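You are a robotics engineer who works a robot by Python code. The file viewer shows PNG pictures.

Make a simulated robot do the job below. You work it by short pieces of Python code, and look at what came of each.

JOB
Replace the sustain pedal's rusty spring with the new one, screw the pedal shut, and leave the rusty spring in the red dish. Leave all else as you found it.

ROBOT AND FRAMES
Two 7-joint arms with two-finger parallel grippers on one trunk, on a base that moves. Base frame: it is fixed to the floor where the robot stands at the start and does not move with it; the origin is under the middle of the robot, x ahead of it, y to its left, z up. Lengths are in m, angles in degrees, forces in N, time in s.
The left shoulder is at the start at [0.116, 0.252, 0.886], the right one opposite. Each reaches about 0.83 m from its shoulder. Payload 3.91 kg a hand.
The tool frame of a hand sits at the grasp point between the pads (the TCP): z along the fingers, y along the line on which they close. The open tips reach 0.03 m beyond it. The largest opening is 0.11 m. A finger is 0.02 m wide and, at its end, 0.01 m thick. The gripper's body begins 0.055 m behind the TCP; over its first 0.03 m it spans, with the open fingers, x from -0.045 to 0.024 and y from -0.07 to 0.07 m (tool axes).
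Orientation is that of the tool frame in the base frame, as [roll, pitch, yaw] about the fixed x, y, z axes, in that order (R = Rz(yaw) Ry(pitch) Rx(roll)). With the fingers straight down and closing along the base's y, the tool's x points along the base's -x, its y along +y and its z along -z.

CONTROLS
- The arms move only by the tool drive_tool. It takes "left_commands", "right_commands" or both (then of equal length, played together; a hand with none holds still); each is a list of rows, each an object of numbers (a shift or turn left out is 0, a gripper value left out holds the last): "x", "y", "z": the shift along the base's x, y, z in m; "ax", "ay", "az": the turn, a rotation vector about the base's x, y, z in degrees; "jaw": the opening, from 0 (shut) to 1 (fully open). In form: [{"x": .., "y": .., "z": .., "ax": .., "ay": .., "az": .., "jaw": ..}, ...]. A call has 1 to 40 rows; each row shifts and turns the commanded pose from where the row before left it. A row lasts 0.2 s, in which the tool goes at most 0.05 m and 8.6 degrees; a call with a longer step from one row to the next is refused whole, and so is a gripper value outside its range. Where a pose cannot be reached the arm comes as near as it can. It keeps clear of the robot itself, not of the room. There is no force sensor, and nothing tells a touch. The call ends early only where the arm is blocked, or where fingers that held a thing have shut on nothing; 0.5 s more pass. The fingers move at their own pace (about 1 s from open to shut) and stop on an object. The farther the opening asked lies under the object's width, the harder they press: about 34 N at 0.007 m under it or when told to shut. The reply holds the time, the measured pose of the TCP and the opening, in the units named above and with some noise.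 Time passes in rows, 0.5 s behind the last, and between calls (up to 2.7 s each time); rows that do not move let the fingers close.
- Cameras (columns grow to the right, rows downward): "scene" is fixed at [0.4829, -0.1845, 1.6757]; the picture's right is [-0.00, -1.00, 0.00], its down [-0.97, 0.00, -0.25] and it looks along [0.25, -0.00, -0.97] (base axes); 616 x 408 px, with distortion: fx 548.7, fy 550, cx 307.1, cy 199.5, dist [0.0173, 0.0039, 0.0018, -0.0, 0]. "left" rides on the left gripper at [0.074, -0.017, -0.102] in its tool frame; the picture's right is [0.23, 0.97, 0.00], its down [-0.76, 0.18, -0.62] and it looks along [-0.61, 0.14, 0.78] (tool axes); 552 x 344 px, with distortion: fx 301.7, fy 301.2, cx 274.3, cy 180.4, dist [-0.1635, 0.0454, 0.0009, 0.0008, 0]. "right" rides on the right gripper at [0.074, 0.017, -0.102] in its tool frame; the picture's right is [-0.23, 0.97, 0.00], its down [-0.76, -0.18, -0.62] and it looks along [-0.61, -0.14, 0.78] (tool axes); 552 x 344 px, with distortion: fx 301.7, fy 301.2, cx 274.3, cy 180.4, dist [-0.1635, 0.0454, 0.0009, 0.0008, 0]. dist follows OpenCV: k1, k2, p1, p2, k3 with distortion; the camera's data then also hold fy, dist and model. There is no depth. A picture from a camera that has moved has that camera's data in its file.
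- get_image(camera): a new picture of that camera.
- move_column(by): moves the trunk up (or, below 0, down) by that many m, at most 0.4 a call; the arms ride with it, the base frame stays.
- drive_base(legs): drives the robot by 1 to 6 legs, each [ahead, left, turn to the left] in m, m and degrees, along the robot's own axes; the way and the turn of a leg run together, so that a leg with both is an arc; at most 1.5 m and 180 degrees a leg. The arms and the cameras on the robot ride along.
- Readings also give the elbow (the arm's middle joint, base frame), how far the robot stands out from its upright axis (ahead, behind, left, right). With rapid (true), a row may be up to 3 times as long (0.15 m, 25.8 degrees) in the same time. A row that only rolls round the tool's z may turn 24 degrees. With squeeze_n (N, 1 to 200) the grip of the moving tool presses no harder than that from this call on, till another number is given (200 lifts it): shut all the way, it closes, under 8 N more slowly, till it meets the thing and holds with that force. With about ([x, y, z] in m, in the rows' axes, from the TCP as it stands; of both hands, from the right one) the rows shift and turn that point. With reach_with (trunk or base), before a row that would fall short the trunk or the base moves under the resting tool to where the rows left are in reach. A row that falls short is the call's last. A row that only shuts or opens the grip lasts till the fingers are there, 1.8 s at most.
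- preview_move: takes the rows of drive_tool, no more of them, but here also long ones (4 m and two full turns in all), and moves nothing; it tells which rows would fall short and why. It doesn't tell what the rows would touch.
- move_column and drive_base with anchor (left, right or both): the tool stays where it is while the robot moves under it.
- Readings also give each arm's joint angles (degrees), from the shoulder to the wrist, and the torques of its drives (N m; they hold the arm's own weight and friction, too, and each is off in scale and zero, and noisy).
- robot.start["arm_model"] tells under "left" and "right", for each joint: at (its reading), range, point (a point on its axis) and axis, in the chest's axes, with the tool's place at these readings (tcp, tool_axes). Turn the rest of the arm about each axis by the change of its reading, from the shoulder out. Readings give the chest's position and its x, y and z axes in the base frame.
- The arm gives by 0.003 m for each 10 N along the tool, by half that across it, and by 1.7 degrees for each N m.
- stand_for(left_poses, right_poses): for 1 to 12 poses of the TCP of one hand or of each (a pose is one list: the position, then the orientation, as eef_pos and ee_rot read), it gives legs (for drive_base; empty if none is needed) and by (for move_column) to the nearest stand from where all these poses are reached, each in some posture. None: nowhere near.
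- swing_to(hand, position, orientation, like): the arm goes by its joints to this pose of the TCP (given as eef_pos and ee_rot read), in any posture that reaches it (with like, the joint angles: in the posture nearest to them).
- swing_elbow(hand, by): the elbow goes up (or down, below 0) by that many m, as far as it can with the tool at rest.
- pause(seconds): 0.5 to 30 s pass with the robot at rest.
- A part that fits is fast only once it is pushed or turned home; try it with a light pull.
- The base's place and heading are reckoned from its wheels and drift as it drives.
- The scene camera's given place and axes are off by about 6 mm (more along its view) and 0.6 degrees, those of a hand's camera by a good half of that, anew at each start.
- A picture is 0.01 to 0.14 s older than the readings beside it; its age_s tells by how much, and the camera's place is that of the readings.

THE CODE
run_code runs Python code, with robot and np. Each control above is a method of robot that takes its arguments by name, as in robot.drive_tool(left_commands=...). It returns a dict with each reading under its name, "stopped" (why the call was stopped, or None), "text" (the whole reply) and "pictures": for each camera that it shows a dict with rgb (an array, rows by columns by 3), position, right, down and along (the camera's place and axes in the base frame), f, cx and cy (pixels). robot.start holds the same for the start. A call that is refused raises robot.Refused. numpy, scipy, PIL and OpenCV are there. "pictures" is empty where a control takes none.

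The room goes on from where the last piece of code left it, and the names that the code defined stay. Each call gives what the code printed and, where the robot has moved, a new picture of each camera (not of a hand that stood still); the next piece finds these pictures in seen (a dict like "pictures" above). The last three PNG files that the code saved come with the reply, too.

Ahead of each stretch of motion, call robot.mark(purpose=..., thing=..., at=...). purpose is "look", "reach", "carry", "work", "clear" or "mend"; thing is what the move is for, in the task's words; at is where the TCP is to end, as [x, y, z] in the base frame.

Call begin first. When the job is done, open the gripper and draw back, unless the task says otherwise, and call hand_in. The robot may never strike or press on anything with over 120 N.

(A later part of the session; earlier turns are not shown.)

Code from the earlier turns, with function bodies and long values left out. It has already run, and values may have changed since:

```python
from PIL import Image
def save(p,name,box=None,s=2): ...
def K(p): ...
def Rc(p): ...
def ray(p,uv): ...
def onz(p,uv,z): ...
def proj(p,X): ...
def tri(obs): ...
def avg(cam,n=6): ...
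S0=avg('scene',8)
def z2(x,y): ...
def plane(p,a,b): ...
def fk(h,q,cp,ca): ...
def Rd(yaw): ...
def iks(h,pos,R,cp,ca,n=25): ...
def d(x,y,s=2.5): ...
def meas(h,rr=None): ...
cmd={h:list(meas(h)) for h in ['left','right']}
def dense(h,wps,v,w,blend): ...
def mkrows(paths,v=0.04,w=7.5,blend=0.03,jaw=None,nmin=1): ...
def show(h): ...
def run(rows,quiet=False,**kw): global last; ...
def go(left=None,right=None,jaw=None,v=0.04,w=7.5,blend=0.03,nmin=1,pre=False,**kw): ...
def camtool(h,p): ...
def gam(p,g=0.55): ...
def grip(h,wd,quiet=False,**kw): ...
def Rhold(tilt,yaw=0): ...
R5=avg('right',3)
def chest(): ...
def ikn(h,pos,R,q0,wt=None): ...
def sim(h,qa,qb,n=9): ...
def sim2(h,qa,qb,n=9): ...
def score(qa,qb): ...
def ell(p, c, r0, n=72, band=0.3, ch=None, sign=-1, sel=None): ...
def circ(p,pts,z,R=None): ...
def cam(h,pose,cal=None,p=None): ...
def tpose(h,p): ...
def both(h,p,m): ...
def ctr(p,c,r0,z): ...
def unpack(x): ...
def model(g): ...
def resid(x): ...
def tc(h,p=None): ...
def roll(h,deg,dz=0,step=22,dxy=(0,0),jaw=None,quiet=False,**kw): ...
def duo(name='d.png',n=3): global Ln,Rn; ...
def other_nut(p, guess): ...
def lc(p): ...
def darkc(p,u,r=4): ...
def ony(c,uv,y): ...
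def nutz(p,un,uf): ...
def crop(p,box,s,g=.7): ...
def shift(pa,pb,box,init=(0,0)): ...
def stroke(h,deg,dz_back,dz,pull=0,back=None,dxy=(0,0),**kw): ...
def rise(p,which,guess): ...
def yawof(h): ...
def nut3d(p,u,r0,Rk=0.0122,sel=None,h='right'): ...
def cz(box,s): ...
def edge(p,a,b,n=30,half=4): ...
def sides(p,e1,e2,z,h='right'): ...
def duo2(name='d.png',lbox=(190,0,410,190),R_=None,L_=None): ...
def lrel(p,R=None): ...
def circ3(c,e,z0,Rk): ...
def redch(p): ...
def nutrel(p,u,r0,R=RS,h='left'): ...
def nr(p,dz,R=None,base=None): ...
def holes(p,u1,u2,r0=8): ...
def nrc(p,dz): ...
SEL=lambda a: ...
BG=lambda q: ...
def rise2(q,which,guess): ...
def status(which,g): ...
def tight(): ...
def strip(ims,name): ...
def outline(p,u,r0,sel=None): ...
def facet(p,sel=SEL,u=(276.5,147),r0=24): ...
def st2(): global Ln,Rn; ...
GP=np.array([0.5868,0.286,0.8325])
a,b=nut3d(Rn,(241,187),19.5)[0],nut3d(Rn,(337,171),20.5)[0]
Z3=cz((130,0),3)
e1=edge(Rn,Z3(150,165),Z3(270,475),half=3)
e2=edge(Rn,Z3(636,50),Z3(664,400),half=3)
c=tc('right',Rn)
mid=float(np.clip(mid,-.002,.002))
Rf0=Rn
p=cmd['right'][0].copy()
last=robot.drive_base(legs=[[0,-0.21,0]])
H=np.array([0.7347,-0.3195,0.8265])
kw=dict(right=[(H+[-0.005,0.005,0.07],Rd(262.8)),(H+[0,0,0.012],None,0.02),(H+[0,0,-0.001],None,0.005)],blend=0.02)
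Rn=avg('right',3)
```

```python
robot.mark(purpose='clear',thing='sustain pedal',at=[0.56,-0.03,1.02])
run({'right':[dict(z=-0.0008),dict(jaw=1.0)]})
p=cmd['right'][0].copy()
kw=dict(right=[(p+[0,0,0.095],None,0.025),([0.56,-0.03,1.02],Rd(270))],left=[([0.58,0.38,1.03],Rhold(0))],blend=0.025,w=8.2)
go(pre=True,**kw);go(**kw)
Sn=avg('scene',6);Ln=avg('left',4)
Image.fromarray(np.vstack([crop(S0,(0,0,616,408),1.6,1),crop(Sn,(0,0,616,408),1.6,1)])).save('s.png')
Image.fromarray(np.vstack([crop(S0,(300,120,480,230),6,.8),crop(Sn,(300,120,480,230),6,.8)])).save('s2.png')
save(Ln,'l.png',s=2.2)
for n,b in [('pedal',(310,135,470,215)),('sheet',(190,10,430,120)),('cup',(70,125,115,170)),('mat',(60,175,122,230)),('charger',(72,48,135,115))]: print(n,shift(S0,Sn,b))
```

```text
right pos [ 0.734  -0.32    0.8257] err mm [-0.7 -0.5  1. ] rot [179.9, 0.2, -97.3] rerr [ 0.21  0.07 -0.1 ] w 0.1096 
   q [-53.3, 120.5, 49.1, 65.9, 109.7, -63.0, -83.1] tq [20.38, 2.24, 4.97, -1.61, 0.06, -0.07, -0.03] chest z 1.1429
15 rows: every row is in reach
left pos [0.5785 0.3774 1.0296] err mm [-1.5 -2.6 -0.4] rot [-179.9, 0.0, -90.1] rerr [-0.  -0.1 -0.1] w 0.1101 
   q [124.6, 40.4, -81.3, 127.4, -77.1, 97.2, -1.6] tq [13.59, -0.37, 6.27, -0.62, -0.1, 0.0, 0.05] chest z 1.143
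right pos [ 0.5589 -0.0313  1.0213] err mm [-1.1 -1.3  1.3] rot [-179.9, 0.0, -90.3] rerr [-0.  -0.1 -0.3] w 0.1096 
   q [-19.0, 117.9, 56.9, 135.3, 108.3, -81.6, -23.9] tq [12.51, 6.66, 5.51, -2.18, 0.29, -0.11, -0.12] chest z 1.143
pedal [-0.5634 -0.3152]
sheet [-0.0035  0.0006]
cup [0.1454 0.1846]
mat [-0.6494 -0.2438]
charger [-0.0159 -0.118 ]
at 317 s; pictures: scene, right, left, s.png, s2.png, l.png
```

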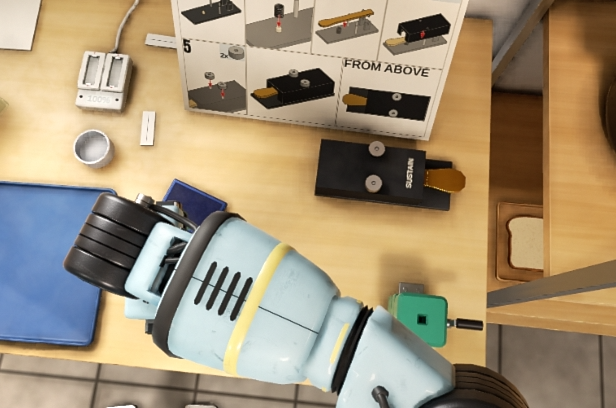

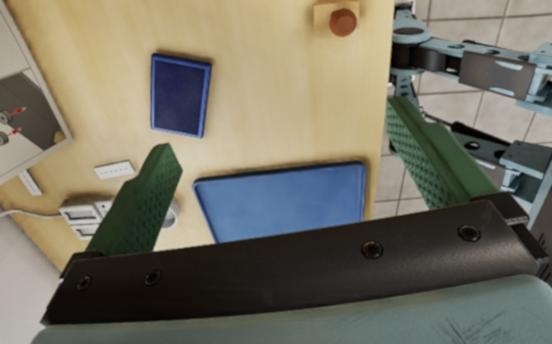

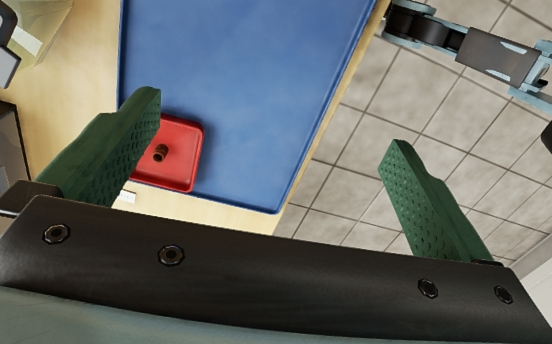

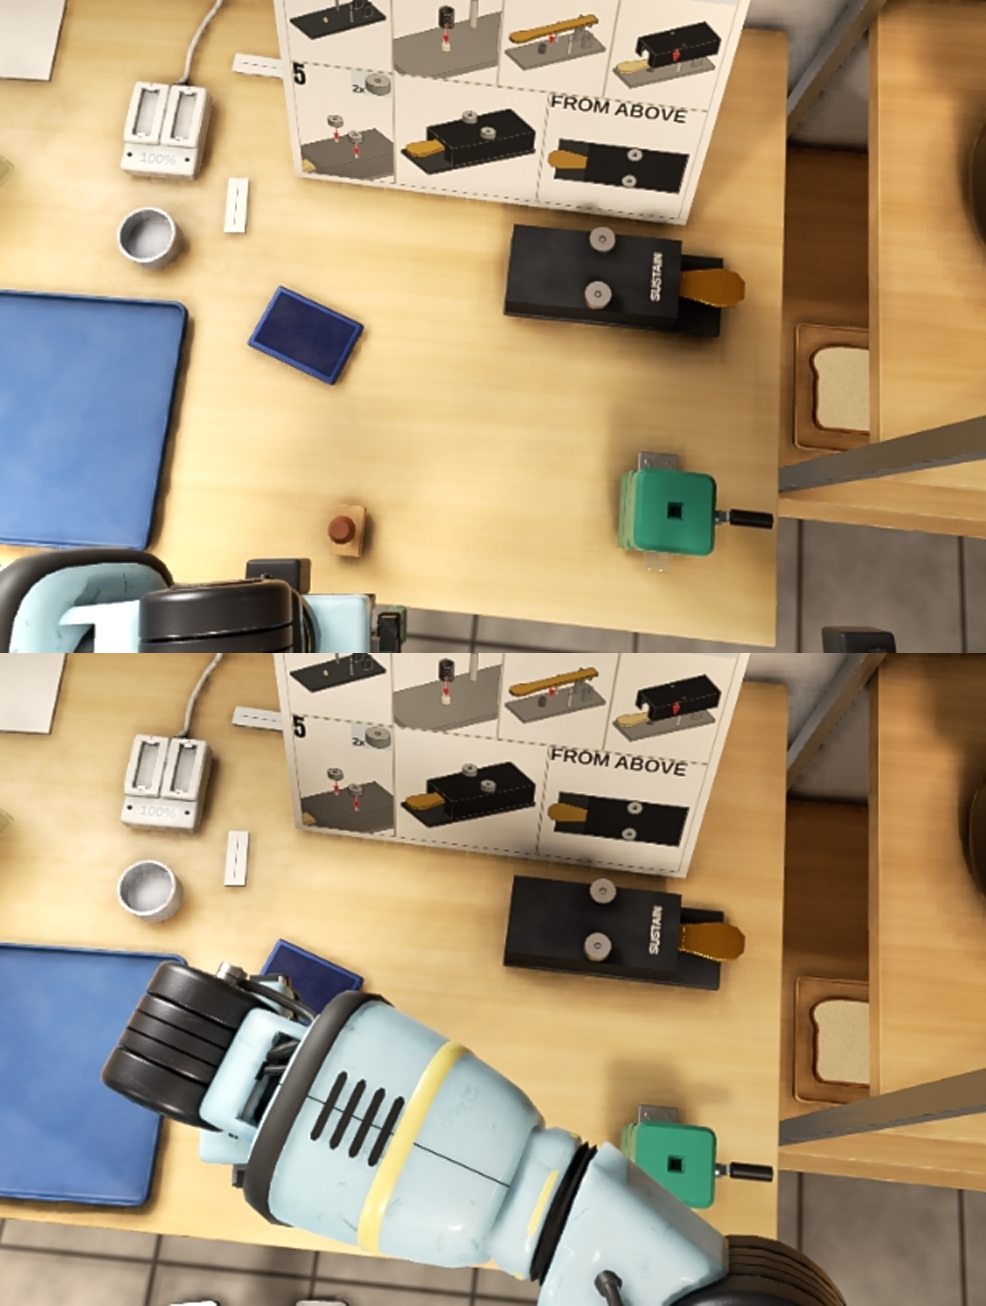

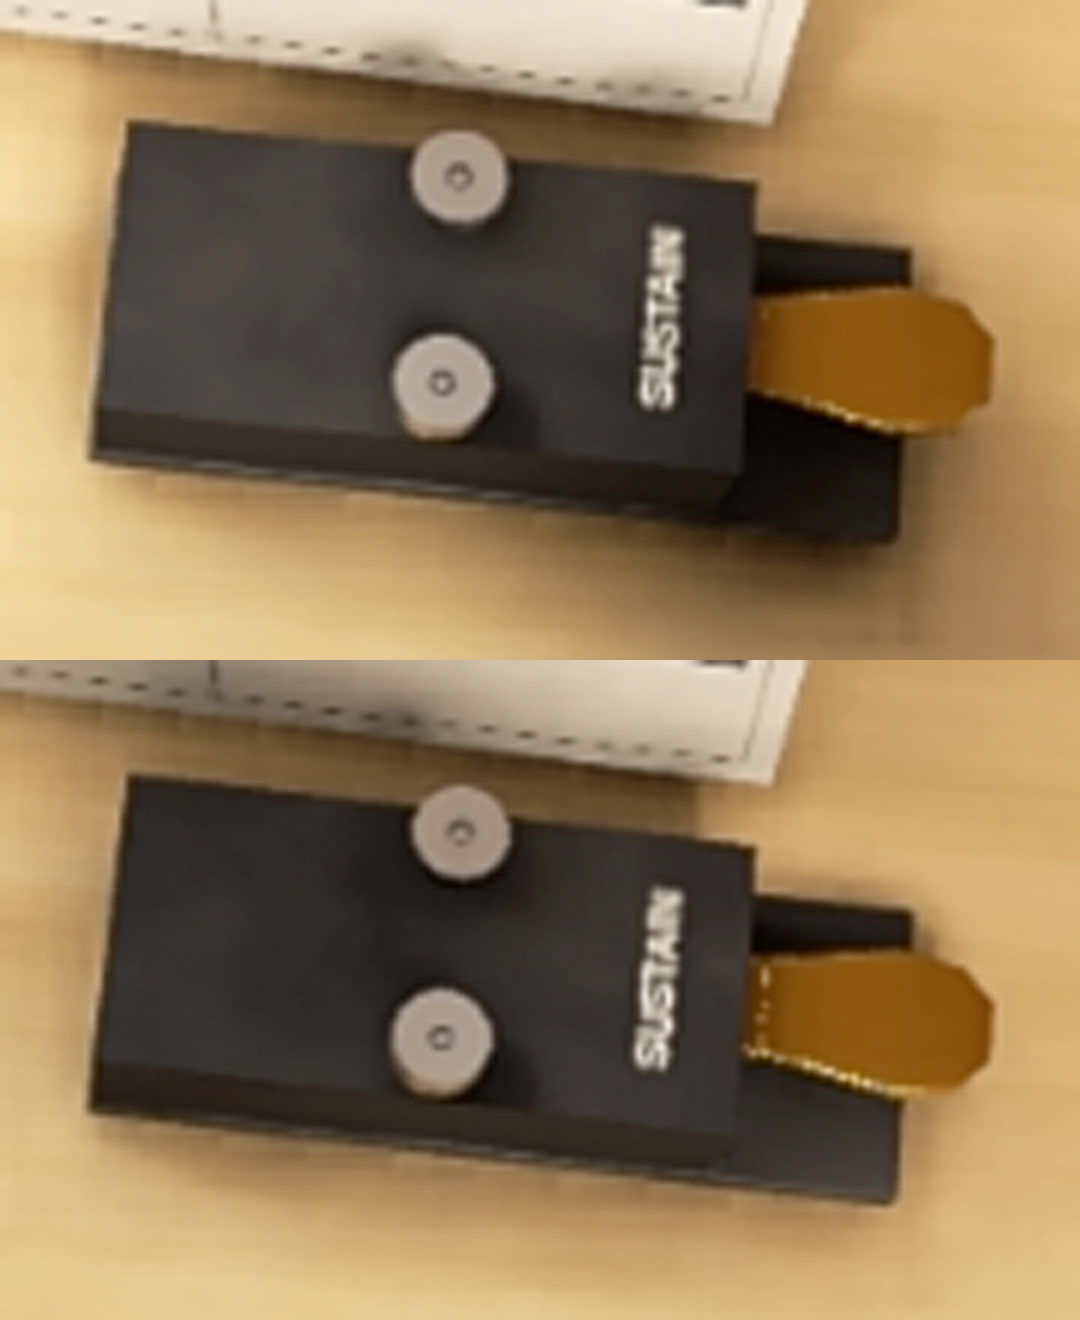

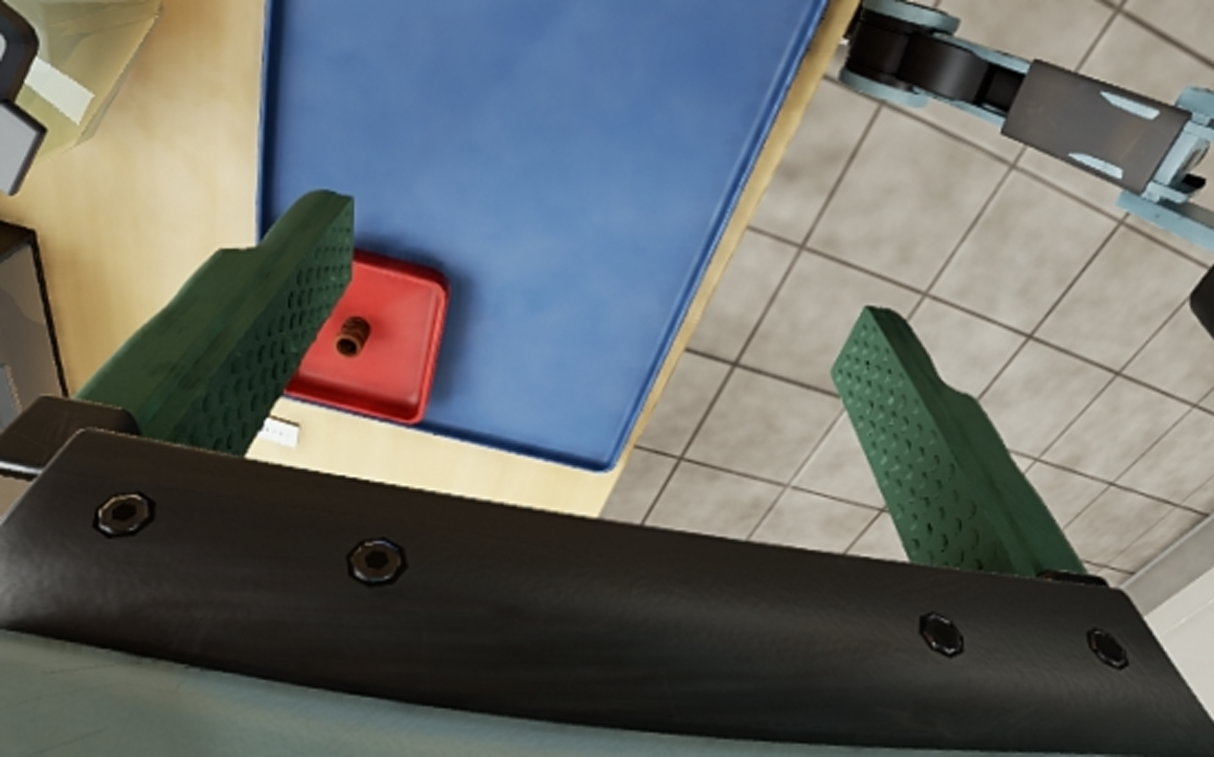

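Request:
hand_in()

```text
Handed in.
```

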